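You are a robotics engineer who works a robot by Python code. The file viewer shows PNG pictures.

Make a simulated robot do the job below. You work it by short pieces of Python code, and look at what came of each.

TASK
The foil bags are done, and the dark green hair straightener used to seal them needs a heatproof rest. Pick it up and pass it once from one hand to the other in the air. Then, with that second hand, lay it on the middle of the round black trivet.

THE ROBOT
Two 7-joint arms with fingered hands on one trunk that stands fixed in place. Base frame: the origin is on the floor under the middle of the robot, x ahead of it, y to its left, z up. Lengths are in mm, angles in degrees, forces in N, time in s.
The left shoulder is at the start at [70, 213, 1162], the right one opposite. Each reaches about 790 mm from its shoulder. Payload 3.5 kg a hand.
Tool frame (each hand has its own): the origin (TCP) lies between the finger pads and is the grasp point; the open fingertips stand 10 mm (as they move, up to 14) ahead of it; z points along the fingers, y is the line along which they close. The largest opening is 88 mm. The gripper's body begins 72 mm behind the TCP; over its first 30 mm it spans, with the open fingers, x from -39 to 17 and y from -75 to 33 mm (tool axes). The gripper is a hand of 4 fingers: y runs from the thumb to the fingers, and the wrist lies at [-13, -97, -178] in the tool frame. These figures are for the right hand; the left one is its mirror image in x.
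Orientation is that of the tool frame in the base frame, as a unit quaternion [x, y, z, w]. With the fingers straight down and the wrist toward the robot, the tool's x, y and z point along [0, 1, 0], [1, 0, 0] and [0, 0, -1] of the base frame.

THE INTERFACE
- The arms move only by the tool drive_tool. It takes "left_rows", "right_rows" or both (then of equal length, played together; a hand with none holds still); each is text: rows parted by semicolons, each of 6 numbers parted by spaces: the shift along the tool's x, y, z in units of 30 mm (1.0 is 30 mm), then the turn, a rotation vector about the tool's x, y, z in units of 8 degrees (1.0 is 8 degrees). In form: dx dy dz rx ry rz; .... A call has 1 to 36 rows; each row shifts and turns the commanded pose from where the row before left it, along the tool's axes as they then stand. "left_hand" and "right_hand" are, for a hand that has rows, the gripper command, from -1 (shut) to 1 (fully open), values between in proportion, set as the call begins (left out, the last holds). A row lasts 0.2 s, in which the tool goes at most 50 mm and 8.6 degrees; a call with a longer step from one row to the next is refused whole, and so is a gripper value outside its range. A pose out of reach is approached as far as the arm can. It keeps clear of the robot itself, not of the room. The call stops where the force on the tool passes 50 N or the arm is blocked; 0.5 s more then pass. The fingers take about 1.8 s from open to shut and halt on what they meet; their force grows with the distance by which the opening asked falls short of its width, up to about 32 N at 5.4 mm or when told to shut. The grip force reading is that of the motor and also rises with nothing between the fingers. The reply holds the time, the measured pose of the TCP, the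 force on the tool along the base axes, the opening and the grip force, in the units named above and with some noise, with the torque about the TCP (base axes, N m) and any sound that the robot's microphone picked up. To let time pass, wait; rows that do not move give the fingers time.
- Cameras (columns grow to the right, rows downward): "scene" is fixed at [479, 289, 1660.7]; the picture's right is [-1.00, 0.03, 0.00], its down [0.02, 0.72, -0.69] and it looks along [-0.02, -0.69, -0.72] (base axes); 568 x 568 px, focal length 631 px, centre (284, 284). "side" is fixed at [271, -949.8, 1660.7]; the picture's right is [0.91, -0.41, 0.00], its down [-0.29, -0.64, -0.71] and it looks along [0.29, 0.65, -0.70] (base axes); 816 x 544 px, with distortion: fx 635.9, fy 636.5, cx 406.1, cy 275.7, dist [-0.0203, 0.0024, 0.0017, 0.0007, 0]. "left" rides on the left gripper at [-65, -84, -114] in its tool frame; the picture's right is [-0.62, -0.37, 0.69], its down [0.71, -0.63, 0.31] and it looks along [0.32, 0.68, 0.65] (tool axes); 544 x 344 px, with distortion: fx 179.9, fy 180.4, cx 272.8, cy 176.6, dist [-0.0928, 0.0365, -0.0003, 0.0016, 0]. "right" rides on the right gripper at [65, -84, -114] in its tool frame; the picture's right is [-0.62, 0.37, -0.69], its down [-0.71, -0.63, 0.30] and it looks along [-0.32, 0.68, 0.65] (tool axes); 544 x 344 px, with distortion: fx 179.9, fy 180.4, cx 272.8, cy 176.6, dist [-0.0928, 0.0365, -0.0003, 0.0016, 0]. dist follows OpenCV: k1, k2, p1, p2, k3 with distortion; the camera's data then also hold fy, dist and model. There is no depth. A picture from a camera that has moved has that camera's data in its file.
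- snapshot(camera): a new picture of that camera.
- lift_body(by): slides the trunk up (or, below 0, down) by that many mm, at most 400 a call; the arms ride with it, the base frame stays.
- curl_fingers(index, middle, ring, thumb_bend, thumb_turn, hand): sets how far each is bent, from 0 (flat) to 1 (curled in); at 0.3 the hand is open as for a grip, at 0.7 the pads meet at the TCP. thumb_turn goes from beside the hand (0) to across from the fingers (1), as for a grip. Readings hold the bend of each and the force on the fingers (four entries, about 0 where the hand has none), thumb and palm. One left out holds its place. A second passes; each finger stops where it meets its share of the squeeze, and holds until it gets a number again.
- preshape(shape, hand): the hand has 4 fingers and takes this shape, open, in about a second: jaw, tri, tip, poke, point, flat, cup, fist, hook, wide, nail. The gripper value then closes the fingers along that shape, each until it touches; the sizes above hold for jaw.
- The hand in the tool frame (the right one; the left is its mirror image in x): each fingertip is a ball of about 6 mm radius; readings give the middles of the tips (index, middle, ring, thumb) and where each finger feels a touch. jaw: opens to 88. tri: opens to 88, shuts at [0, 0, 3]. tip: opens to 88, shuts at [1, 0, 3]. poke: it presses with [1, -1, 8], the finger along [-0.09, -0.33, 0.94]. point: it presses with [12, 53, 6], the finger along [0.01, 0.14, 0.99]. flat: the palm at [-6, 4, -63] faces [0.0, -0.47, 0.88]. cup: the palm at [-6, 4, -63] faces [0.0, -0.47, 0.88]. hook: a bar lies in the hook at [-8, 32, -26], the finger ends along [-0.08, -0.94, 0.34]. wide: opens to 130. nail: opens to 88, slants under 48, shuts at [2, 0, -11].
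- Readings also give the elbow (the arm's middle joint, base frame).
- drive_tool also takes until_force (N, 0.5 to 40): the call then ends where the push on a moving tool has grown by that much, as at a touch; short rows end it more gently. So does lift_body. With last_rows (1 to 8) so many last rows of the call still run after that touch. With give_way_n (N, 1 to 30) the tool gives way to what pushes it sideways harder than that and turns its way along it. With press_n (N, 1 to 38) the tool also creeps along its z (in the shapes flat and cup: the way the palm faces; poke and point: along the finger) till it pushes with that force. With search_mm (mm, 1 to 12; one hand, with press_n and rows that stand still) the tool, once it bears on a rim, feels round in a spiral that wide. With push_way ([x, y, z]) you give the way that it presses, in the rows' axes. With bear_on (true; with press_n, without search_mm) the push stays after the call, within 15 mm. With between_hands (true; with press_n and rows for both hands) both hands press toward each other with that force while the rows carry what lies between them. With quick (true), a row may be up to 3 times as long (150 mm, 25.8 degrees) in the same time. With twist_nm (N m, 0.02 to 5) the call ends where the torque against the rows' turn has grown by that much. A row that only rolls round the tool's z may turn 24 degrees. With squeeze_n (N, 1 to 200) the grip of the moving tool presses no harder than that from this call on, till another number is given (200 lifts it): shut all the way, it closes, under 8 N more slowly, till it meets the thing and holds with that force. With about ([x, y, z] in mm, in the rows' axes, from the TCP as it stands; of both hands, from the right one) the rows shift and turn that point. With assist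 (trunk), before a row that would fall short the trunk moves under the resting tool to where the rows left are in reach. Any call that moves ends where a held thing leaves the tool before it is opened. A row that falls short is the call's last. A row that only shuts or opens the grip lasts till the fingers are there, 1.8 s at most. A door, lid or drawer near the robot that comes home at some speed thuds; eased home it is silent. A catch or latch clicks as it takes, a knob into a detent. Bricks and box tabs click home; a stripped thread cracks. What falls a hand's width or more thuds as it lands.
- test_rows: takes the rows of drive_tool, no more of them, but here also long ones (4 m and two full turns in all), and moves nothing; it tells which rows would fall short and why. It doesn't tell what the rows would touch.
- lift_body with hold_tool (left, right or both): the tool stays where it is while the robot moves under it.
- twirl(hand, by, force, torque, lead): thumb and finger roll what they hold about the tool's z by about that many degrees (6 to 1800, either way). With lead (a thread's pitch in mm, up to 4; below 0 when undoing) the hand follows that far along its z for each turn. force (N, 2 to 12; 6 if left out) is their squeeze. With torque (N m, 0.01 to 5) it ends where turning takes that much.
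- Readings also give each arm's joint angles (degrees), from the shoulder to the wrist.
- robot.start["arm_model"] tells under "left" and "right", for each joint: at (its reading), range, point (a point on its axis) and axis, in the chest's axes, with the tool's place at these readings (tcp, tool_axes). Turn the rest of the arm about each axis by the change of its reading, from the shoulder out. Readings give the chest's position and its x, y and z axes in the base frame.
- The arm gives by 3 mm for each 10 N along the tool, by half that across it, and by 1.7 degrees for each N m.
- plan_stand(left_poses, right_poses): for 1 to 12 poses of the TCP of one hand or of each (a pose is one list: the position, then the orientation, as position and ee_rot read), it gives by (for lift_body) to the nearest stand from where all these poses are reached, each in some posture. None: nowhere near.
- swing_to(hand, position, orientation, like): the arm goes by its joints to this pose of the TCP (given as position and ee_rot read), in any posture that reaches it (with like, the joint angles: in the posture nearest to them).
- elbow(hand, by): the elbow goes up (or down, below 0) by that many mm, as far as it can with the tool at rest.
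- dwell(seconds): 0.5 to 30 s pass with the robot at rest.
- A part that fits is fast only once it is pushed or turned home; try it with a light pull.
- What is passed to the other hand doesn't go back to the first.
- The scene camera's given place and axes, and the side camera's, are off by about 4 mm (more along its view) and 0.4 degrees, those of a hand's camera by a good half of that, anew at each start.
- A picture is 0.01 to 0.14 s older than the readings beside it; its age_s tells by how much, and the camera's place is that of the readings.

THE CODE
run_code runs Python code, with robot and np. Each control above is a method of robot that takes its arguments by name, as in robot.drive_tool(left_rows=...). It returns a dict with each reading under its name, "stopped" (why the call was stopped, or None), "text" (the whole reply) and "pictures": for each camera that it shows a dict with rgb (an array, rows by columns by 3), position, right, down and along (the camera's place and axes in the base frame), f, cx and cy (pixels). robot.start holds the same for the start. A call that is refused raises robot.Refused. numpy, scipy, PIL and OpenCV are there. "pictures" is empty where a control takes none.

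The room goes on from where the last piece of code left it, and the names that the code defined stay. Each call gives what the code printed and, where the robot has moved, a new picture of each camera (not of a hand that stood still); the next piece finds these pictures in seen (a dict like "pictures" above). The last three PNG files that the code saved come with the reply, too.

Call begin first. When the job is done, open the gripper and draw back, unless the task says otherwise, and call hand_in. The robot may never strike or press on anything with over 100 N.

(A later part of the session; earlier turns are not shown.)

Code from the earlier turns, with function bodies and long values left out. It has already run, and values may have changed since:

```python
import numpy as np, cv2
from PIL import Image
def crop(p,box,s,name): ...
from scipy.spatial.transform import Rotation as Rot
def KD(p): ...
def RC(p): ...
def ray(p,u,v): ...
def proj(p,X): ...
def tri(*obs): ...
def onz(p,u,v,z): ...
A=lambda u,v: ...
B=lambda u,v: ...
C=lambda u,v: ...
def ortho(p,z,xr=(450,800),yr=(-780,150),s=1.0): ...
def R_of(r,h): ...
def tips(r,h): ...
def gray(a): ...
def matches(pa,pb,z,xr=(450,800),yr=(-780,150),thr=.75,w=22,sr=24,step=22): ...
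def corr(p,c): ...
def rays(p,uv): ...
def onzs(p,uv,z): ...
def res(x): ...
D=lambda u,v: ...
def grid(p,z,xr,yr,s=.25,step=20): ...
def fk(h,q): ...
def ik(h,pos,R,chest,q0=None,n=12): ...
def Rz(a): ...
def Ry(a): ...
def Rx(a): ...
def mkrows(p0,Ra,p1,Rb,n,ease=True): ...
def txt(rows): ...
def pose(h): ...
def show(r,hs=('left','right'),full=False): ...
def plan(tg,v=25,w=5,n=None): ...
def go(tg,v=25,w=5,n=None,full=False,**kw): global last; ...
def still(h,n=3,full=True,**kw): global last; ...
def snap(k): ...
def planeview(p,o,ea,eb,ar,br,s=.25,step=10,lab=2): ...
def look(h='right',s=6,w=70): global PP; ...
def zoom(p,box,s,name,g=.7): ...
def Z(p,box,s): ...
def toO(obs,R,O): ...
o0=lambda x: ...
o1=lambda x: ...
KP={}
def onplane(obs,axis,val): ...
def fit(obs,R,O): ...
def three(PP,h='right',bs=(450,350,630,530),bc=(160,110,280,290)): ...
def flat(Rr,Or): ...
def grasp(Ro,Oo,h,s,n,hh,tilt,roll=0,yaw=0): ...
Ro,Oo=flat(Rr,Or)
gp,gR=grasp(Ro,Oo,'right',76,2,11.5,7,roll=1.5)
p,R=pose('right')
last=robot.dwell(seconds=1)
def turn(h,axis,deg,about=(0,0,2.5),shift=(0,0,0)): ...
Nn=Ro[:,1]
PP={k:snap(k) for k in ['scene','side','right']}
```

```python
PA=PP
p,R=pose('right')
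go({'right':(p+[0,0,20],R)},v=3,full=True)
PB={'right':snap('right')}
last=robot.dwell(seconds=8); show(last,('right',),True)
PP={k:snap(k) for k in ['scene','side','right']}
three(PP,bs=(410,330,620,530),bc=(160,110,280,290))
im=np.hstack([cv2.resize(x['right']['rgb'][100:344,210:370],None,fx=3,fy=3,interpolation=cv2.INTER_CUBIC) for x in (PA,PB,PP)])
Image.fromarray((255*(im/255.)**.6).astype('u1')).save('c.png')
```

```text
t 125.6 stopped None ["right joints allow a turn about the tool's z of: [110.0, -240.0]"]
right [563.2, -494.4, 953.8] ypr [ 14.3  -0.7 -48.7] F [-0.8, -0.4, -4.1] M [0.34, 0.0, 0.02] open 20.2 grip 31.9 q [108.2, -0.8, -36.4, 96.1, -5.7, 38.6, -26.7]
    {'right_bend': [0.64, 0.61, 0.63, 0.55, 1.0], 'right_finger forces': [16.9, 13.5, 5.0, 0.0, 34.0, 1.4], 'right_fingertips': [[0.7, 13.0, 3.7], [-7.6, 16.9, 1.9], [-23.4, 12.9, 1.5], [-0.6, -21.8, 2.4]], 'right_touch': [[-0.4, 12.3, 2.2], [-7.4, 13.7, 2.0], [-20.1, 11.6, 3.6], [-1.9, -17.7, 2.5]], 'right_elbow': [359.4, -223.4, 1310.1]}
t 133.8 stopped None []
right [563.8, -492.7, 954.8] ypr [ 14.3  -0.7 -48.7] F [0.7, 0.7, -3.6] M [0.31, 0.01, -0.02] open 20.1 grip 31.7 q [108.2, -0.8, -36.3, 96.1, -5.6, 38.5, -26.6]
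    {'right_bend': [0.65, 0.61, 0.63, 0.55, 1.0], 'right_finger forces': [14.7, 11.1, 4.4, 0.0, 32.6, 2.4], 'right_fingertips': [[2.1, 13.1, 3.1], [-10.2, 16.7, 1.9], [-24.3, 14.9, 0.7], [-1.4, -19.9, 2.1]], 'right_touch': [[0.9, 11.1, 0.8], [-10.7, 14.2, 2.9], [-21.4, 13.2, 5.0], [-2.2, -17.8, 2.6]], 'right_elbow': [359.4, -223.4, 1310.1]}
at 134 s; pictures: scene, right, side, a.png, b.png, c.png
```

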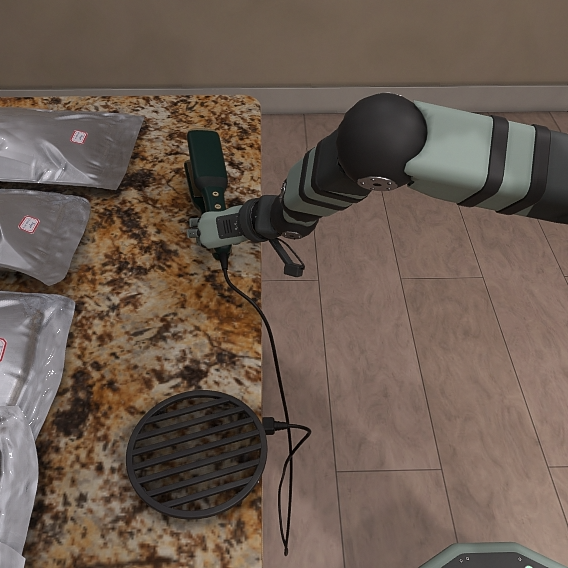

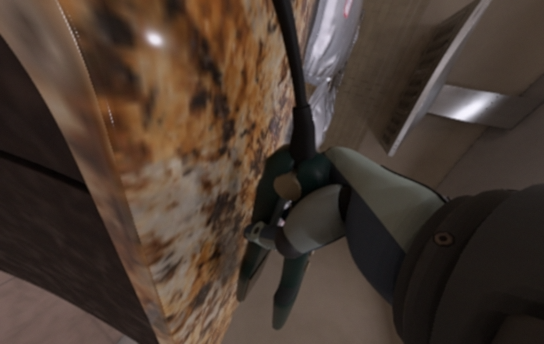

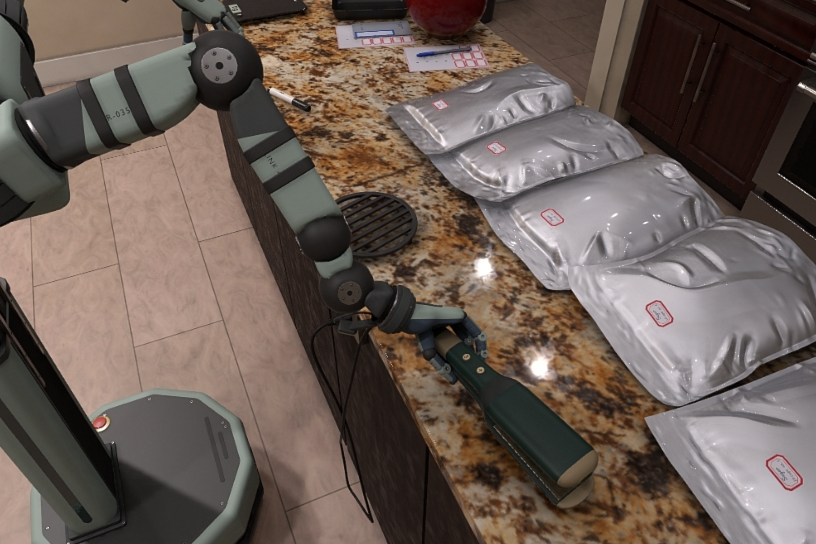

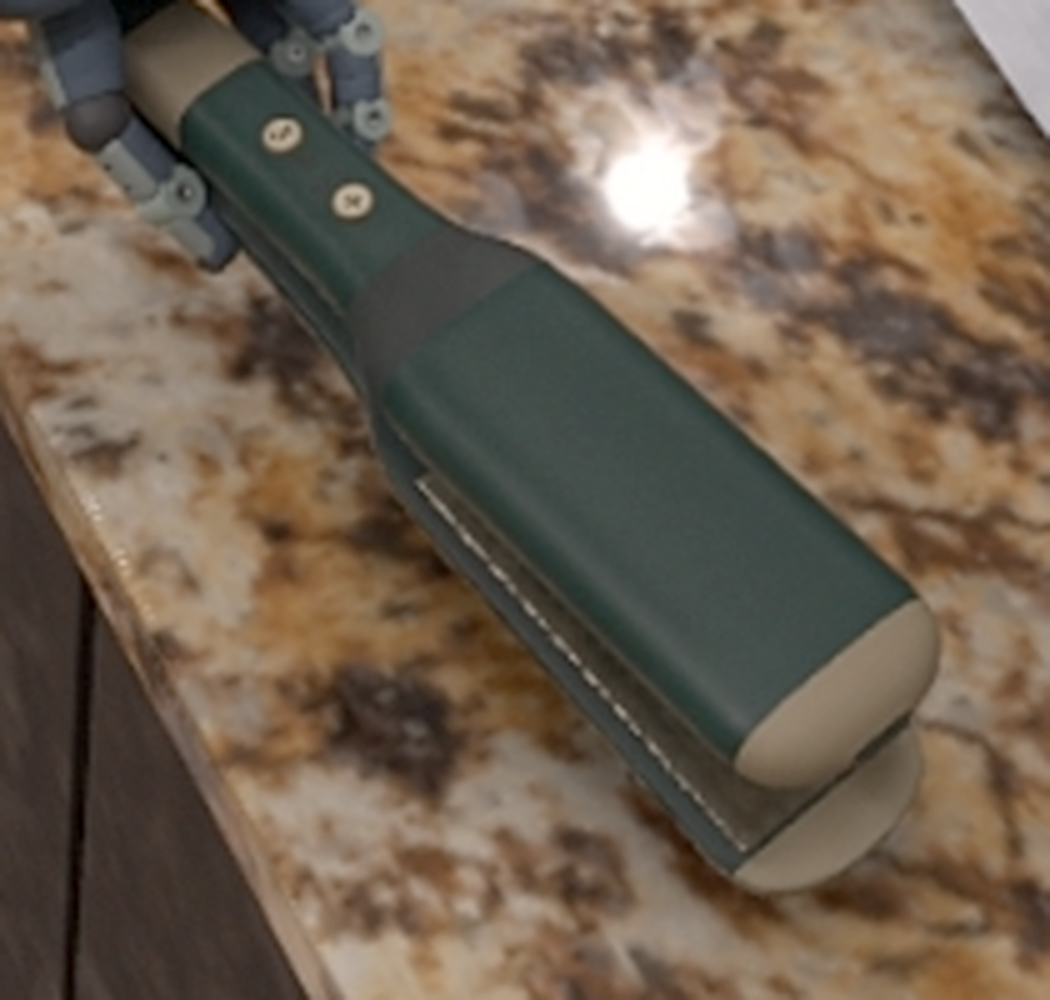

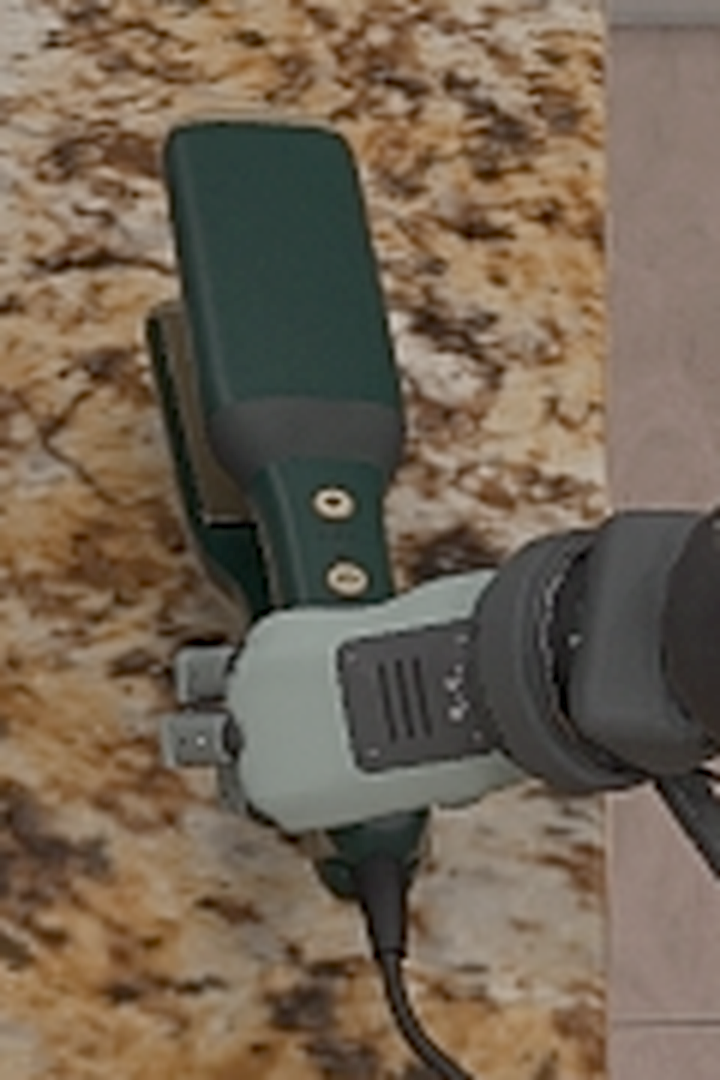

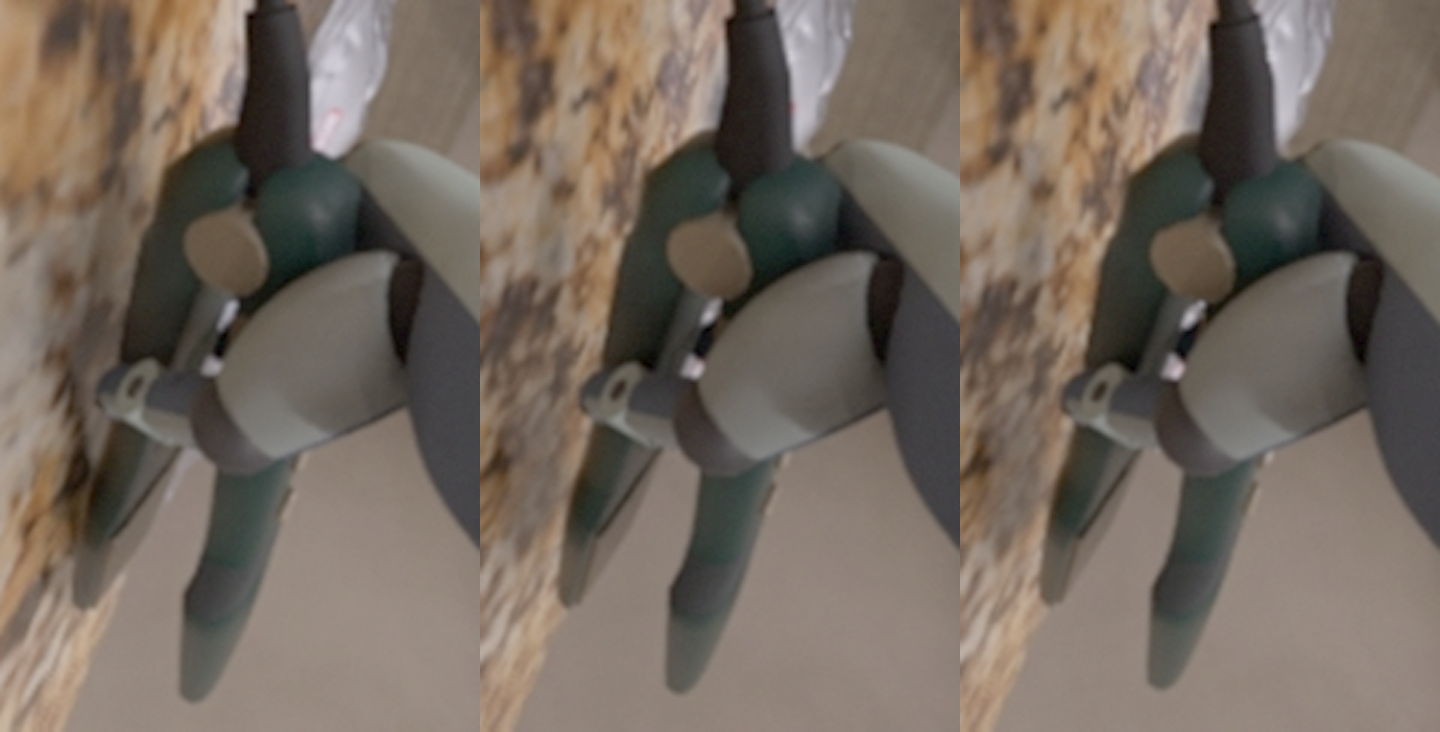

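```python
a=Z(PP['side'],(410,330),5); b=Z(PP['scene'],(160,110),6); c=Z(PP['right'],(210-320,100),3)
Rr,Or=fit([('pw',b(347,578)),('plus',b(332,502)),('pw',a(280,133)),('plus',a(352,201)),('hingeR',c(1191,258)),('pl0R',a(418,481)),('pl1R',a(744,849)),('utipR',a(735,763)),('ltipR',a(729,877)),('root',b(383,858))],Ro,Oo)
p,R=pose('right')
INH=(R.T@(Or-p),R.T@Rr); print('tcp in obj',Rr.T@(p-Or),'tips',(tips(last,'right')-Or)@Rr,'touch',(p+np.array(last['right_touch'])@R.T-Or)@Rr)
PB=PP
last=robot.dwell(seconds=15); show(last,('right',),True)
PP={k:snap(k) for k in ['scene','side','right']}
im=np.hstack([cv2.resize(x['right']['rgb'][100:344,210:370],None,fx=3,fy=3,interpolation=cv2.INTER_CUBIC) for x in (PB,PP)])
im=np.hstack([im,np.clip(128+2*(im[:,480:].astype(int)-im[:,:480]),0,255)])
Image.fromarray((255*(im/255.)**.6).astype('u1')).save('c.png')
```

```text
res [ 0.2  0.1  0.6 -0.2  0.6  0.4  0.1  0.   0.7 -0.4 -0.5  0.5  0.3  0.5 -0.3 -0.5  0.8  0.2  0.9  1.6]
origin [ 548.5 -420.9  952.5] ypr [-78.9   3.2  10.5]
tcp in obj [73.2  2.2  6.1] tips [[ 73.6  14.6   0.4]
 [ 80.   20.3   9.9]
 [ 87.9  21.   21.8]
 [ 76.8 -17.2   9.3]] touch [[ 72.6  13.    3. ]
 [ 81.3  17.8  10.1]
 [ 89.6  18.5  17.2]
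 [ 77.6 -15.1   9.3]]
t 148.8 stopped None []
right [563.8, -492.7, 954.8] ypr [ 14.3  -0.7 -48.7] F [-0.3, 0.2, -4.5] M [0.27, 0.0, -0.01] open 20.1 grip 31.6 q [108.2, -0.8, -36.3, 96.1, -5.6, 38.5, -26.6]
    {'right_bend': [0.65, 0.61, 0.63, 0.55, 1.0], 'right_finger forces': [14.5, 11.2, 4.8, 0.0, 33.3, 2.3], 'right_fingertips': [[2.0, 13.2, 2.6], [-10.2, 16.7, 1.9], [-24.3, 14.9, 0.7], [-1.4, -19.9, 2.1]], 'right_touch': [[-0.5, 11.0, 1.2], [-10.5, 14.4, 3.4], [-20.9, 13.0, 5.2], [-1.7, -17.2, 2.7]], 'right_elbow': [359.4, -223.4, 1310.1]}
at 149 s; pictures: scene, side, c.png
```

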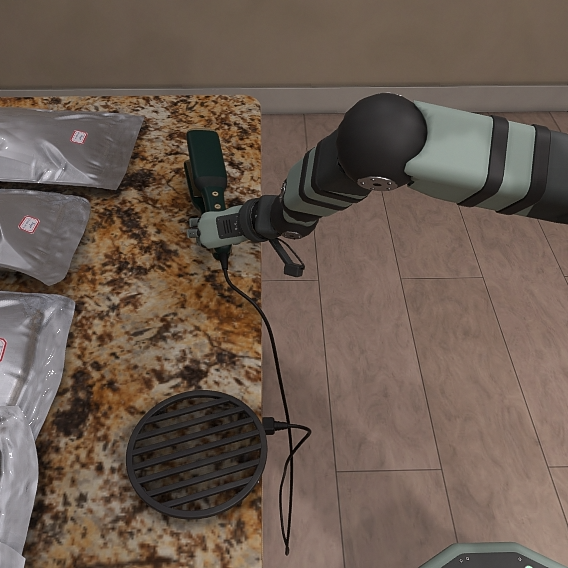

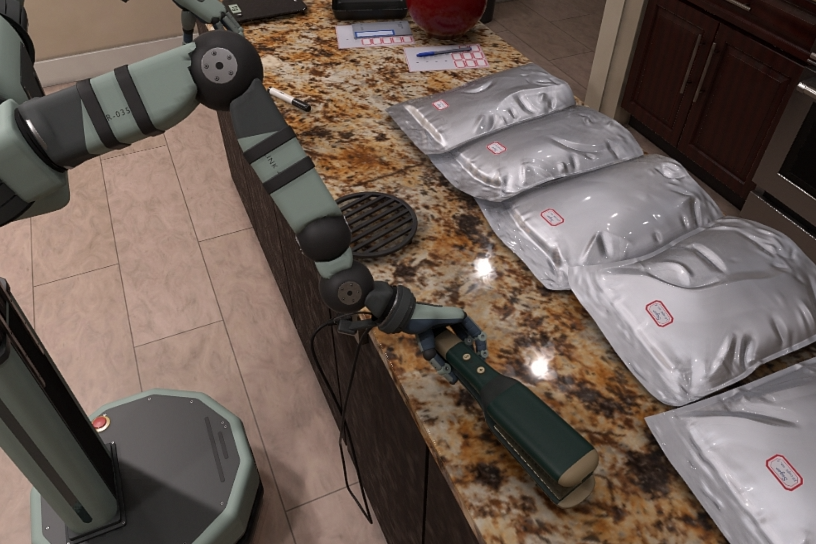

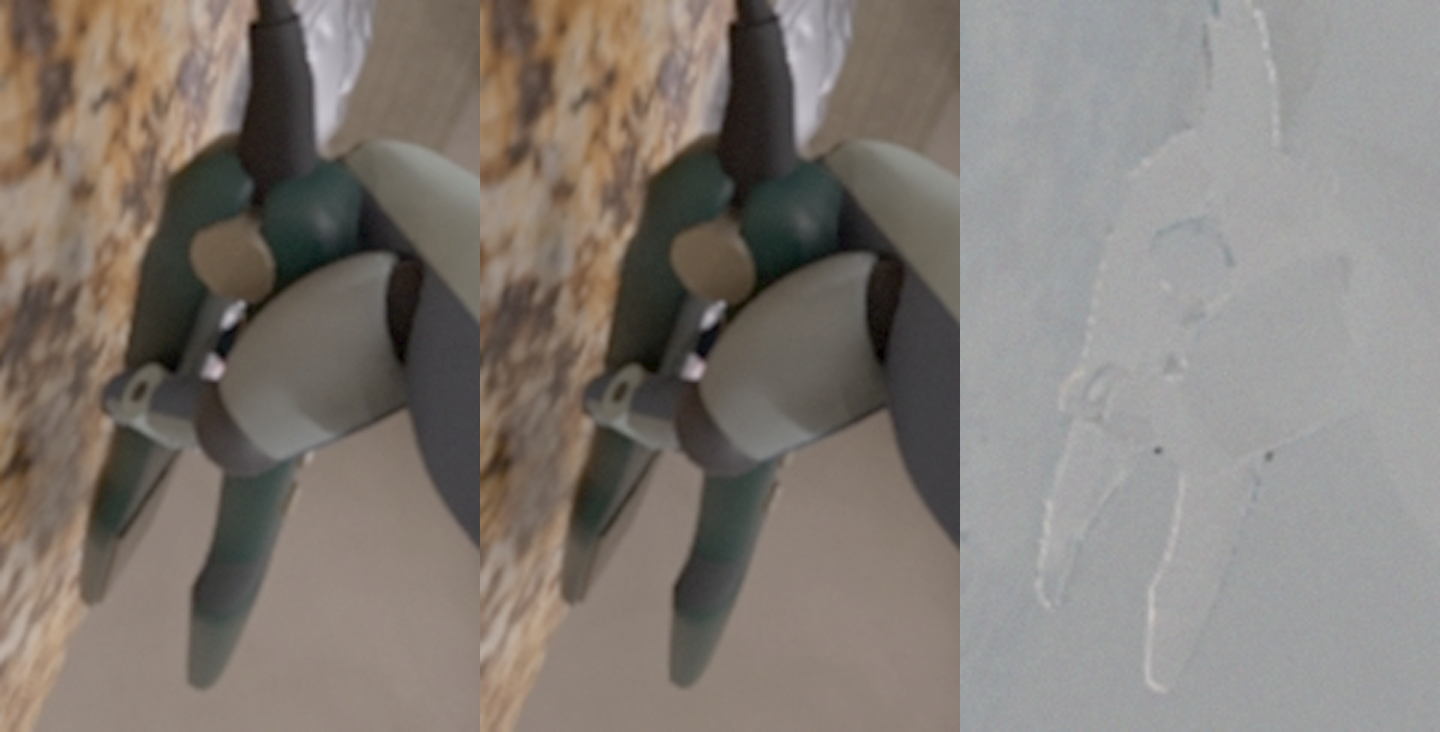

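```python
def objR(hd,pitch=0,roll=0): return Rz(hd)@Ry(pitch)@Rx(roll)
def tool_for(Robj,X,Xo,inh):
    O=np.array(X,float)-Robj@np.array(Xo,float); R=Robj@inh[1].T; return O-R@inh[0],R
def obj_now(h,inh):
    p,R=pose(h); return R@inh[1],p+R@inh[0]
ch=np.array(last['chest position']); print(ch)
for X,hd in [((520,-150,1000),0),((520,-150,1000),10),((520,-120,1000),0),((520,-180,1000),10),((520,-150,1000),-10)]:
    Rb=objR(hd,0,6); pr,Rr_=tool_for(Rb,X,(118,0,0),INH); Ob=np.array(X)-Rb@[118,0,0]
    pl,Rl=grasp(Rb,Ob,'left',119,0,36,5)
    print(X,hd,'R',ik('right',pr,Rr_,ch,q0=last['right_joint angles'],n=3),'\n    L',ik('left',pl,Rl,ch,n=3))
Rn,On=obj_now('right',INH); Xn=On+Rn@[118,0,0]; print(Xn)
W=[tool_for(objR(-75,0,8),(570,-520,1000),(118,0,0),INH),tool_for(objR(-40,0,7),(540,-340,1010),(118,0,0),INH),tool_for(objR(5,0,6),(520,-150,1010),(118,0,0),INH)]
def chain(h,W,v=15,w=3):
    cur=pose(h); rows=[]
    for p,R in W:
        n=int(np.ceil(max(1,np.linalg.norm(p-cur[0])/v,np.degrees(Rot.from_matrix(cur[1].T@R).magnitude())/w)))
        rows+=mkrows(*cur,p,R,n); cur=(p,R)
    return rows
rows=chain('right',W,20,4); print(len(rows))
print(robot.test_rows(right_rows=txt(rows))['text'])
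```

```text
[   5.    -0.4 1240.6]
(520, -150, 1000) 0 R (array([ 129. ,   17.6,   -9.9,  129.4,  -52.7,   22.1, -146. ]), np.float64(0.022740635646361546), np.float64(14.588268716198456)) 
    L (array([106.1, -10.7,  66.2,  57.3,  40. , -30.8, -95.8]), np.float64(0.022858982933319696), np.float64(12.312812493725449))
(520, -150, 1000) 10 R (array([ 128.9,   20. ,  -13. ,  123.9,  -54.9,    7.9, -149.9]), np.float64(0.01862807243326097), np.float64(20.100265531359426)) 
    L (array([105.1,  -9.1,  70.9,  60.7,  44.7, -21.3, -89. ]), np.float64(0.018914234649850117), np.float64(13.8609183000373))
(520, -120, 1000) 0 R (array([ 128.4,   14. ,   -4.8,  130. ,  -49.8,   27.2, -142.5]), np.float64(0.021323622923595815), np.float64(14.030293642427864)) 
    L (array([106.7,  -4.3,  67.3,  64.7,  40.4, -28.3, -96.9]), np.float64(0.01086303111405468), np.float64(18.72860091648359))
(520, -180, 1000) 10 R (array([ 129.7,   23.6,  -16.9,  122. ,  -56.1,    2.8, -151.4]), np.float64(0.018194489046744793), np.float64(20.59468828039806)) 
    L (array([105.3, -16.3,  67.6,  52.3,  42.7, -25.4, -87.1]), np.float64(0.04223624551663739), np.float64(6.67140842138306))
(520, -150, 1000) -10 R (array([ 129. ,   14. ,   -5.1,  133.1,  -48.1,   36.8, -137.9]), np.float64(0.0250346035420784), np.float64(10.919336758976897)) 
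    L (array([107.6, -13.1,  58.9,  53.7,  32. , -41.3, -99.5]), np.float64(0.0289777977958679), np.float64(9.899081874845447))
[ 571.3 -536.5  945.8]
24
every row is in reach
right fingertips at the last pose, as now bent (base frame): [[472.0, -141.0, 1011.0], [479.0, -135.0, 1020.0], [486.0, -136.0, 1033.0], [479.0, -174.0, 1016.0]]
at 149 s; pictures: scene, side
```

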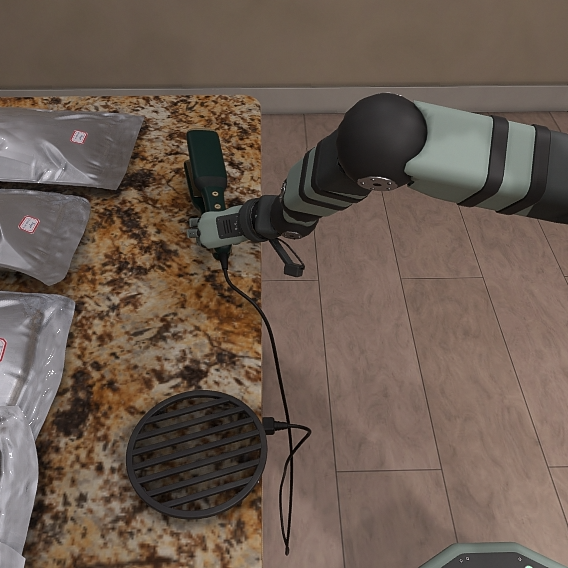

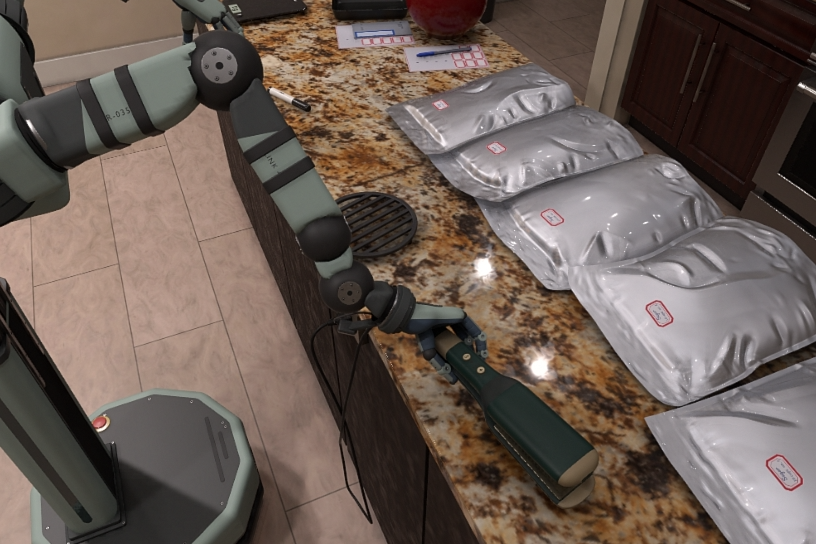

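```python
PB=PP
def cmp(PB,PP,h='right'):
    bx=slice(210,370) if h=='right' else slice(174,334)
    im=np.hstack([cv2.resize(x[h]['rgb'][100:344,bx],None,fx=3,fy=3,interpolation=cv2.INTER_CUBIC) for x in (PB,PP)])
    Image.fromarray((255*(im/255.)**.6).astype('u1')).save('c.png')
go({'right':tool_for(objR(-77,1,8),(570,-530,985),(118,0,0),INH)},v=5,w=1)
go({'right':tool_for(objR(-40,0,7),(545,-345,1000),(118,0,0),INH)},v=8,w=1.5,full=True)
PP={'right':snap('right')}; cmp(PB,PP)
```

```text
t 150.9 stopped None ["right joints allow a turn about the tool's z of: [120.0, -230.0]"]
right [561.4, -486.5, 991.0] ypr [ 16.6   1.6 -51.1] F [-0.2, -0.8, -3.3] M [0.29, 0.01, 0.01] open 20.1 grip 32.1 q [113.3, -4.6, -39.6, 101.0, -9.5, 37.0, -31.4]
t 156.9 stopped None ["right joints allow a turn about the tool's z of: [30.0, -40.0]"]
right [511.3, -313.7, 1007.9] ypr [ 52.9   2.7 -51.5] F [-0.2, -0.7, -3.3] M [0.2, 0.21, 0.03] open 20.1 grip 32.0 q [119.2, -6.9, -42.3, 124.7, -68.8, 49.6, -102.1]
    {'right_bend': [0.65, 0.61, 0.63, 0.55, 1.0], 'right_finger forces': [14.3, 11.5, 5.1, 0.1, 33.3, 3.0], 'right_fingertips': [[2.0, 13.2, 2.6], [-10.2, 16.7, 1.9], [-24.3, 14.9, 0.7], [-1.4, -19.9, 2.1]], 'right_touch': [[0.8, 10.8, 0.9], [-10.2, 15.0, 3.0], [-21.1, 12.7, 4.4], [-1.5, -18.2, 2.0]], 'right_elbow': [337.3, -195.9, 1364.1]}
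at 157 s; pictures: scene, right, side, c.png
```

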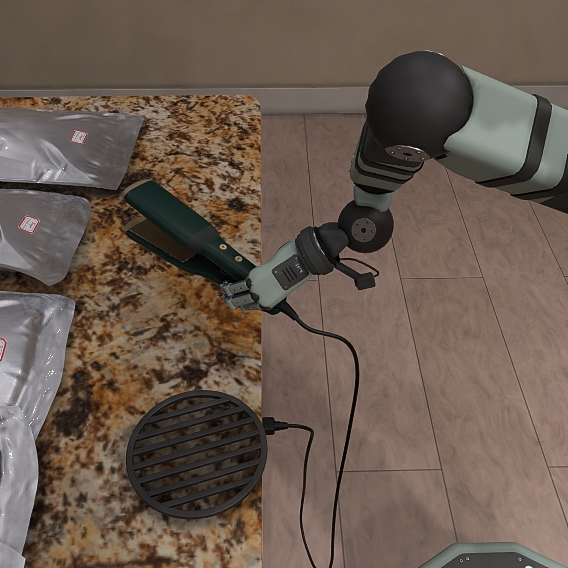

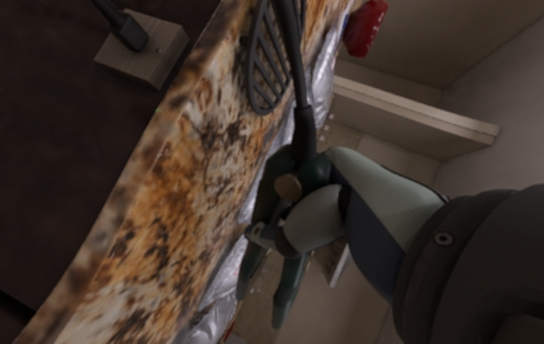

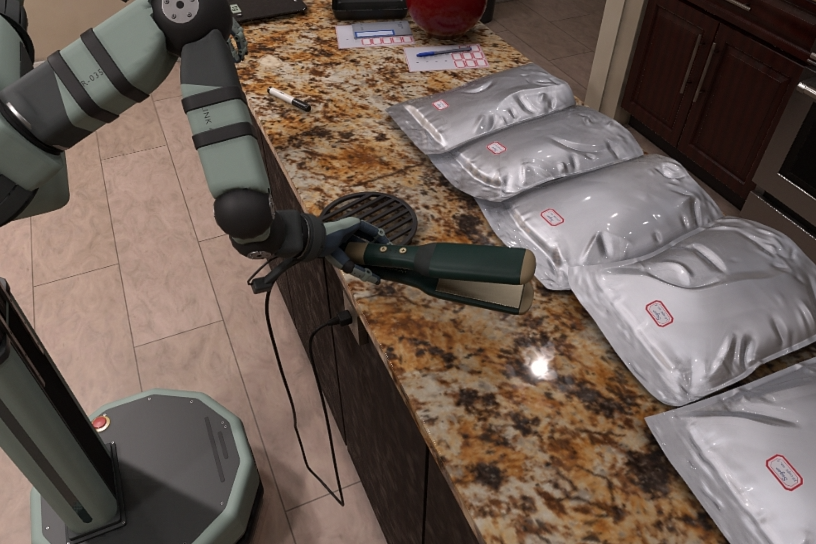

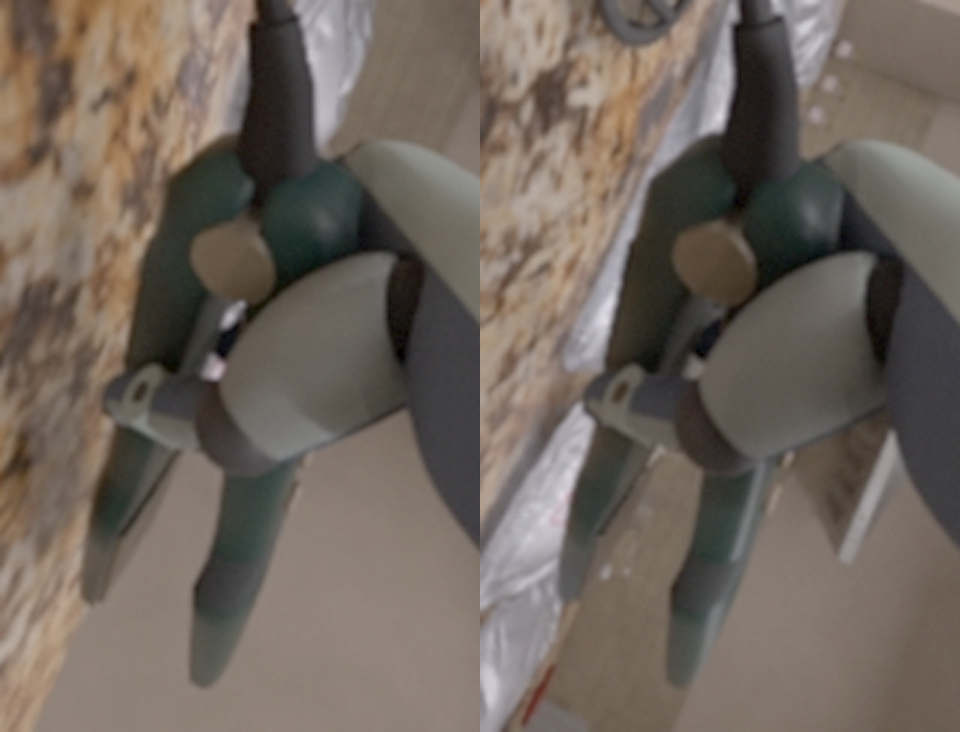

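```python
tg={'right':tool_for(objR(10,0,6),(520,-140,1005),(118,0,0),INH)}
t=robot.test_rows(**plan(tg,8,1.5))['text']; print(t)
if t.startswith('every row'):
    go(tg,v=8,w=1.5,full=True)
    PP={k:snap(k) for k in ['scene','side','right','left']}; cmp(PB,PP)
```

```text
every row is in reach
right fingertips at the last pose, as now bent (base frame): [[473.0, -135.0, 1007.0], [479.0, -129.0, 1016.0], [487.0, -129.0, 1028.0], [483.0, -167.0, 1012.0]]
t 164.0 stopped None ["right joints allow a turn about the tool's z of: [130.0, -40.0]"]
right [476.2, -146.7, 1010.3] ypr [103.3   4.3 -51.8] F [0.1, -0.2, -4.6] M [-0.05, 0.23, 0.0] open 20.1 grip 32.3 q [127.0, 8.1, -20.6, 124.2, -67.4, 12.2, -146.6]
    {'right_bend': [0.65, 0.61, 0.63, 0.57, 1.0], 'right_finger forces': [14.2, 11.5, 5.2, 0.1, 33.2, 3.4], 'right_fingertips': [[2.0, 13.2, 2.6], [-10.2, 16.7, 1.9], [-24.3, 14.9, 0.7], [-1.4, -19.9, 2.1]], 'right_touch': [[-0.1, 10.2, 0.9], [-9.9, 14.0, 3.4], [-20.8, 13.4, 5.0], [-2.1, -17.9, 2.2]], 'right_elbow': [317.1, -265.8, 1394.8]}
at 164 s; pictures: scene, right, side, c.png
```

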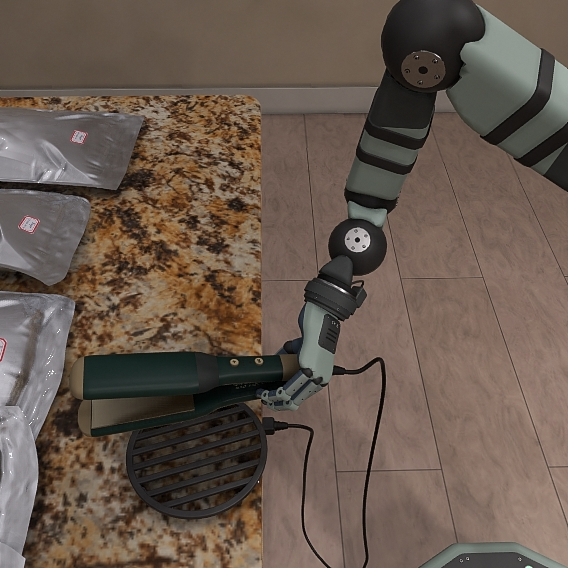

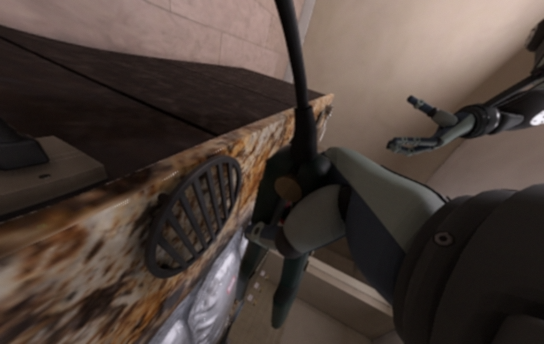

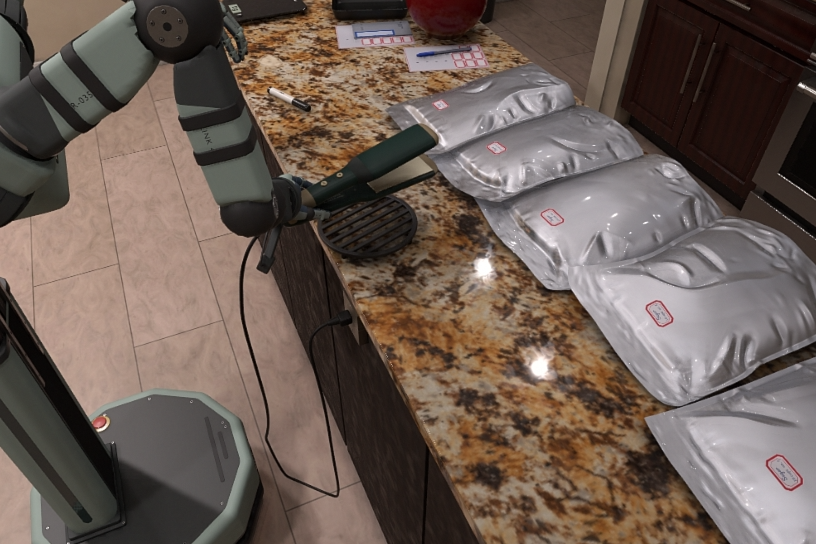

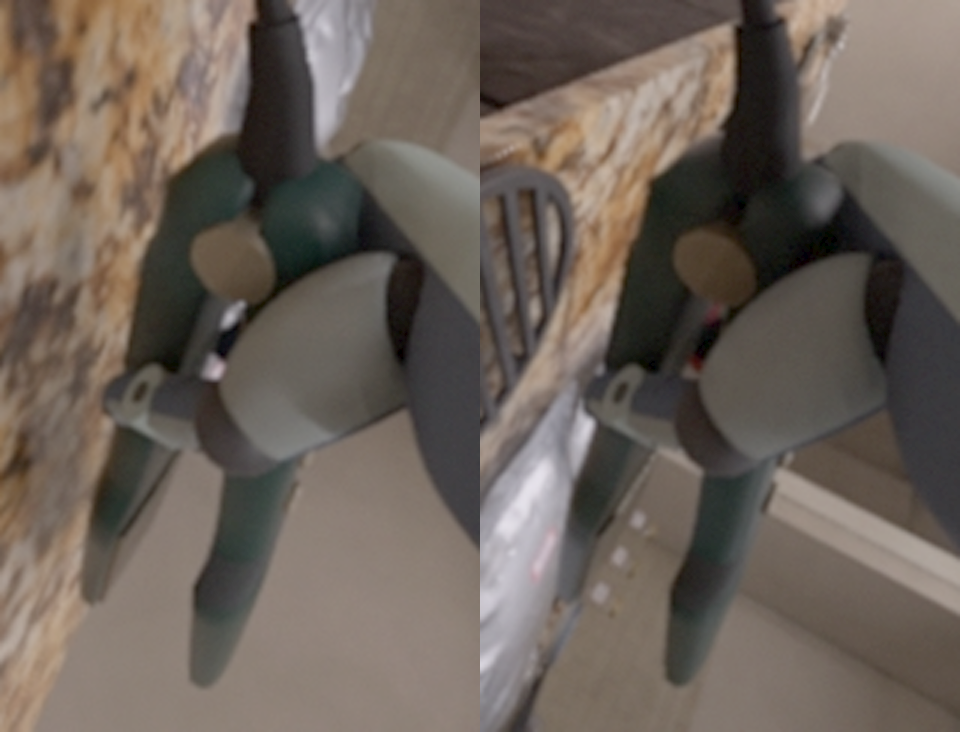

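```python
for k in ('band0','band1','pl0','pl1','utip','ltip','hinge'):
    KP[k+'L']=KP[k+'R']*[1,-1,1]+[0,1.5,0]
def over(p,Rr,Or,s=5,m=15,box=None,g=.7,mark=True):
    uv=proj(p,[Or+Rr@X for X in KP.values()])
    if box is None: box=tuple(int(a) for a in np.r_[uv.min(0)-m,uv.max(0)+m])
    im=Image.fromarray(p['rgb']).crop(box); im=np.array(im.resize((im.width*s,im.height*s),Image.LANCZOS)); im=(255*(im/255.)**g).astype('u1')
    if mark:
        for n,q in zip(KP,uv):
            c=tuple(int(round(a)) for a in (q+.5-box[:2])*s-.5); cv2.circle(im,c,2,(255,0,0) if n[-1]!='L' else (0,255,255),-1)
    print(box); return im,box
Rn,On=obj_now('right',INH)
im,bs=over(PP['side'],Rn,On,6); Image.fromarray(im).save('a.png')
im,bc=over(PP['scene'],Rn,On,4); Image.fromarray(im).save('b.png')
pl,Rl=grasp(Rn,On,'left',119,0,36,5); print(pl)
rows=chain('left',[(pl+Rn@[25,0,110],Rl),(pl+Rn@[0,0,50],Rl),(pl,Rl)],25,5); print(len(rows))
print(robot.test_rows(left_rows=txt(rows))['text'])
```

```text
(262, 106, 450, 234)
(66, 338, 341, 446)
[ 522.1 -143.8 1039.9]
20
every row is in reach
left fingertips at the last pose, as now bent (base frame): [[524.0, -193.0, 1031.0], [538.0, -192.0, 1032.0], [552.0, -190.0, 1036.0], [512.0, -96.0, 1043.0]]
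at 164 s; pictures: scene, side, a.png, b.png
```

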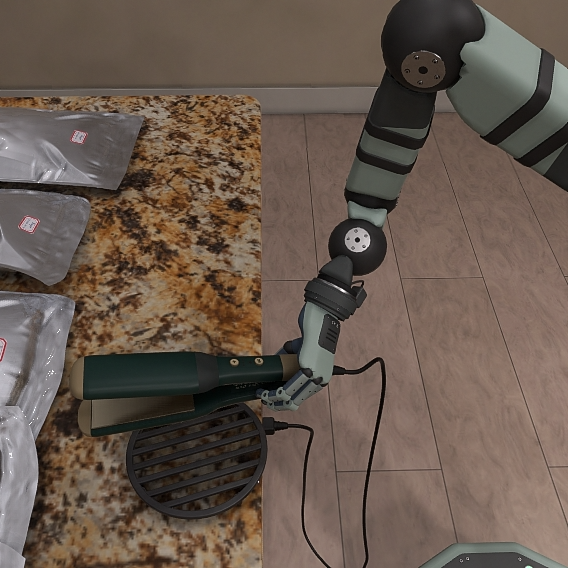

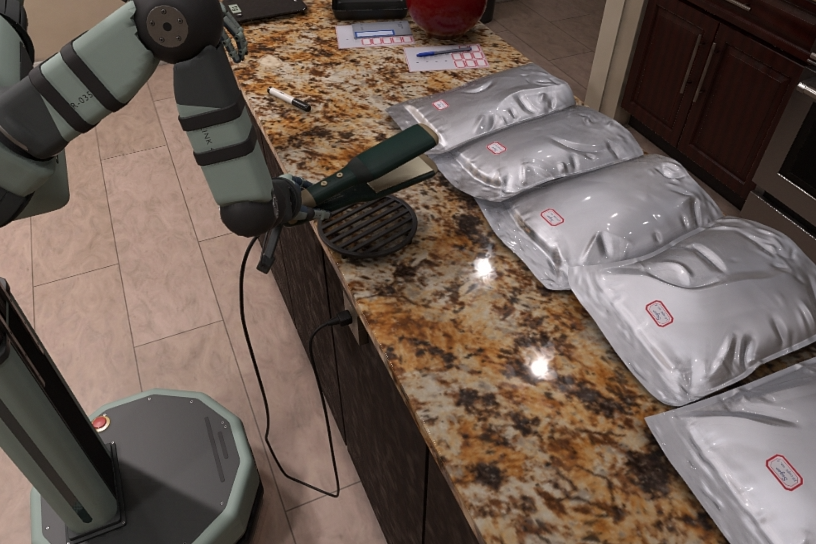

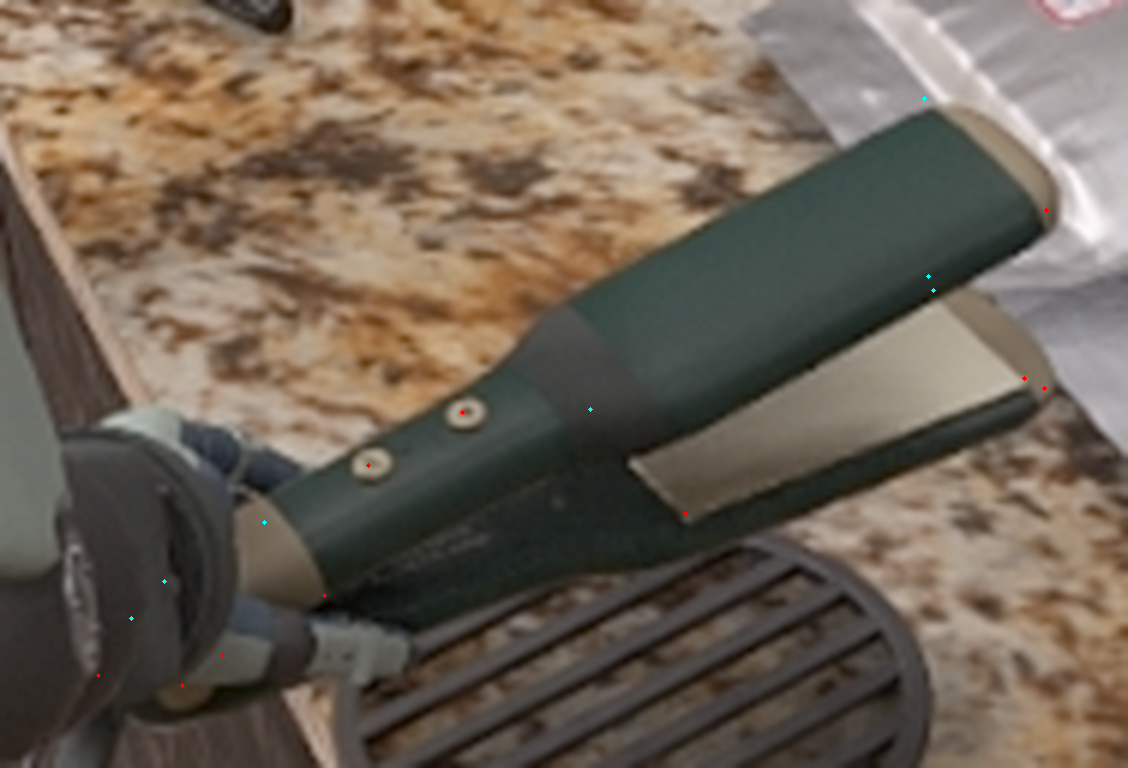

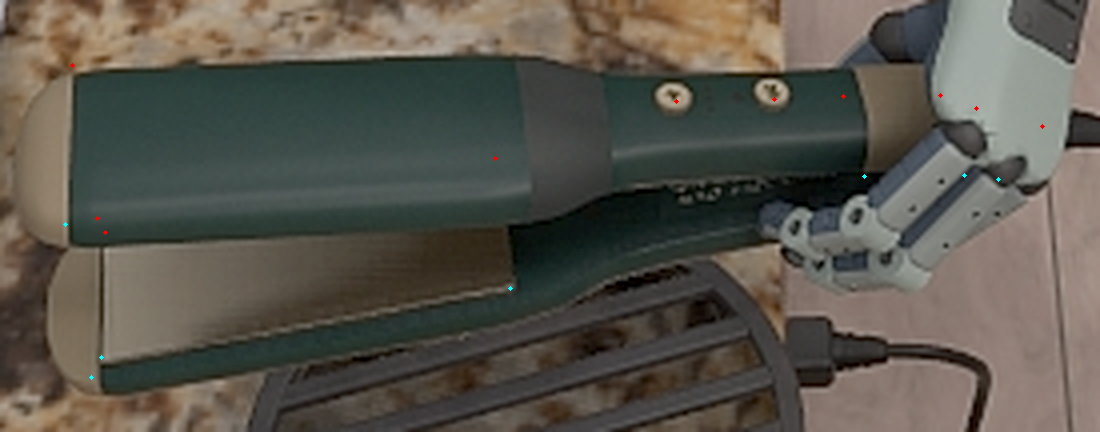

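```python
a=Z(PP['side'],bs,6); b=Z(PP['scene'],bc,4)
Rn,On=fit([('pw',a(371,463)),('plus',a(466,412)),('pl0R',a(689,520)),('pl1R',a(1027,384)),('pw',b(771,92)),('plus',b(673,97)),('pl0L',b(513,290)),('pl1L',b(103,362)),('band1L',b(866,172))],Rn,On)
p,R=pose('right'); INH=(R.T@(On-p),R.T@Rn)
pl,Rl=grasp(Rn,On,'left',119,0.8,36,5)
go({'left':(pl+Rn@[20,0,120],Rl)},v=18,w=3,left_hand=0.55,full=True)
go({'left':(pl+Rn@[5,0,55],Rl)},v=10,until_force=3)
show(last,('right',),True)
PP={k:snap(k) for k in ['scene','side','right','left']}
Rn,On=obj_now('right',INH)
im,bs=over(PP['side'],Rn,On,5,m=35); Image.fromarray(im).save('a.png')
im,bl=over(PP['left'],Rn,On,3,box=(144,0,464,344)); Image.fromarray(im).save('b.png')
```

```text
res [ 0.2  0.2  0.2  0.1 -0.4 -0.7 -0.6  0.2  0.3  0.7  0.1  0.2 -0.4 -0.7  0.3 -0.  -0.6 -0.3]
origin [ 404.3 -162.7 1006.1] ypr [10.4  0.8  5.9]
t 168.7 stopped None ["left joints allow a turn about the tool's z of: [10.0, -40.0]"]
left [546.0, -154.5, 1157.9] ypr [-79.9   6.2   4.1] F [0.1, -0.4, 0.6] M [0.01, -0.04, 0.04] open 68.3 grip 0.1 q [123.9, -14.9, 52.7, 51.1, 25.7, -48.8, -69.6]
    {'left_bend': [0.39, 0.39, 0.39, 0.39, 0.99], 'left_finger forces': [0.0, 0.1, 0.0, 0.0, 0.0, 0.0], 'left_fingertips': [[-4.5, 39.3, 2.9], [9.0, 40.8, 2.9], [22.5, 39.9, -0.2], [-0.2, -42.2, 3.4]], 'left_elbow': [311.6, 115.8, 1382.7]}
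t 172.4 stopped None ["left joints allow a turn about the tool's z of: [30.0, -50.0]"]
left [526.9, -148.0, 1094.8] ypr [-79.9   6.2   4.1] F [-0.6, 0.8, -0.9] M [0.0, 0.04, 0.0] open 68.3 grip 0.0 q [119.4, -10.0, 56.3, 64.2, 27.7, -34.8, -72.0]
t 172.4 stopped None ["left joints allow a turn about the tool's z of: [30.0, -50.0]"]
right [475.7, -149.2, 1011.2] ypr [103.2   4.2 -51.8] F [0.4, -0.8, -2.9] M [-0.02, 0.28, -0.04] open 20.1 grip 32.4 q [126.8, 8.2, -20.5, 124.4, -67.5, 12.4, -146.9]
    {'right_bend': [0.65, 0.61, 0.63, 0.57, 1.0], 'right_finger forces': [14.2, 11.7, 5.1, 0.1, 33.2, 3.7], 'right_fingertips': [[2.0, 13.2, 2.6], [-10.2, 16.7, 1.9], [-24.3, 14.9, 0.7], [-1.4, -19.9, 2.1]], 'right_touch': [[-0.3, 10.8, 0.9], [-10.7, 14.2, 3.2], [-20.8, 13.1, 5.2], [-2.5, -17.6, 1.5]], 'right_elbow': [318.7, -263.6, 1399.4]}
(243, 88, 471, 254)
(144, 0, 464, 344)
at 172 s; pictures: scene, left, side, a.png, b.png
```

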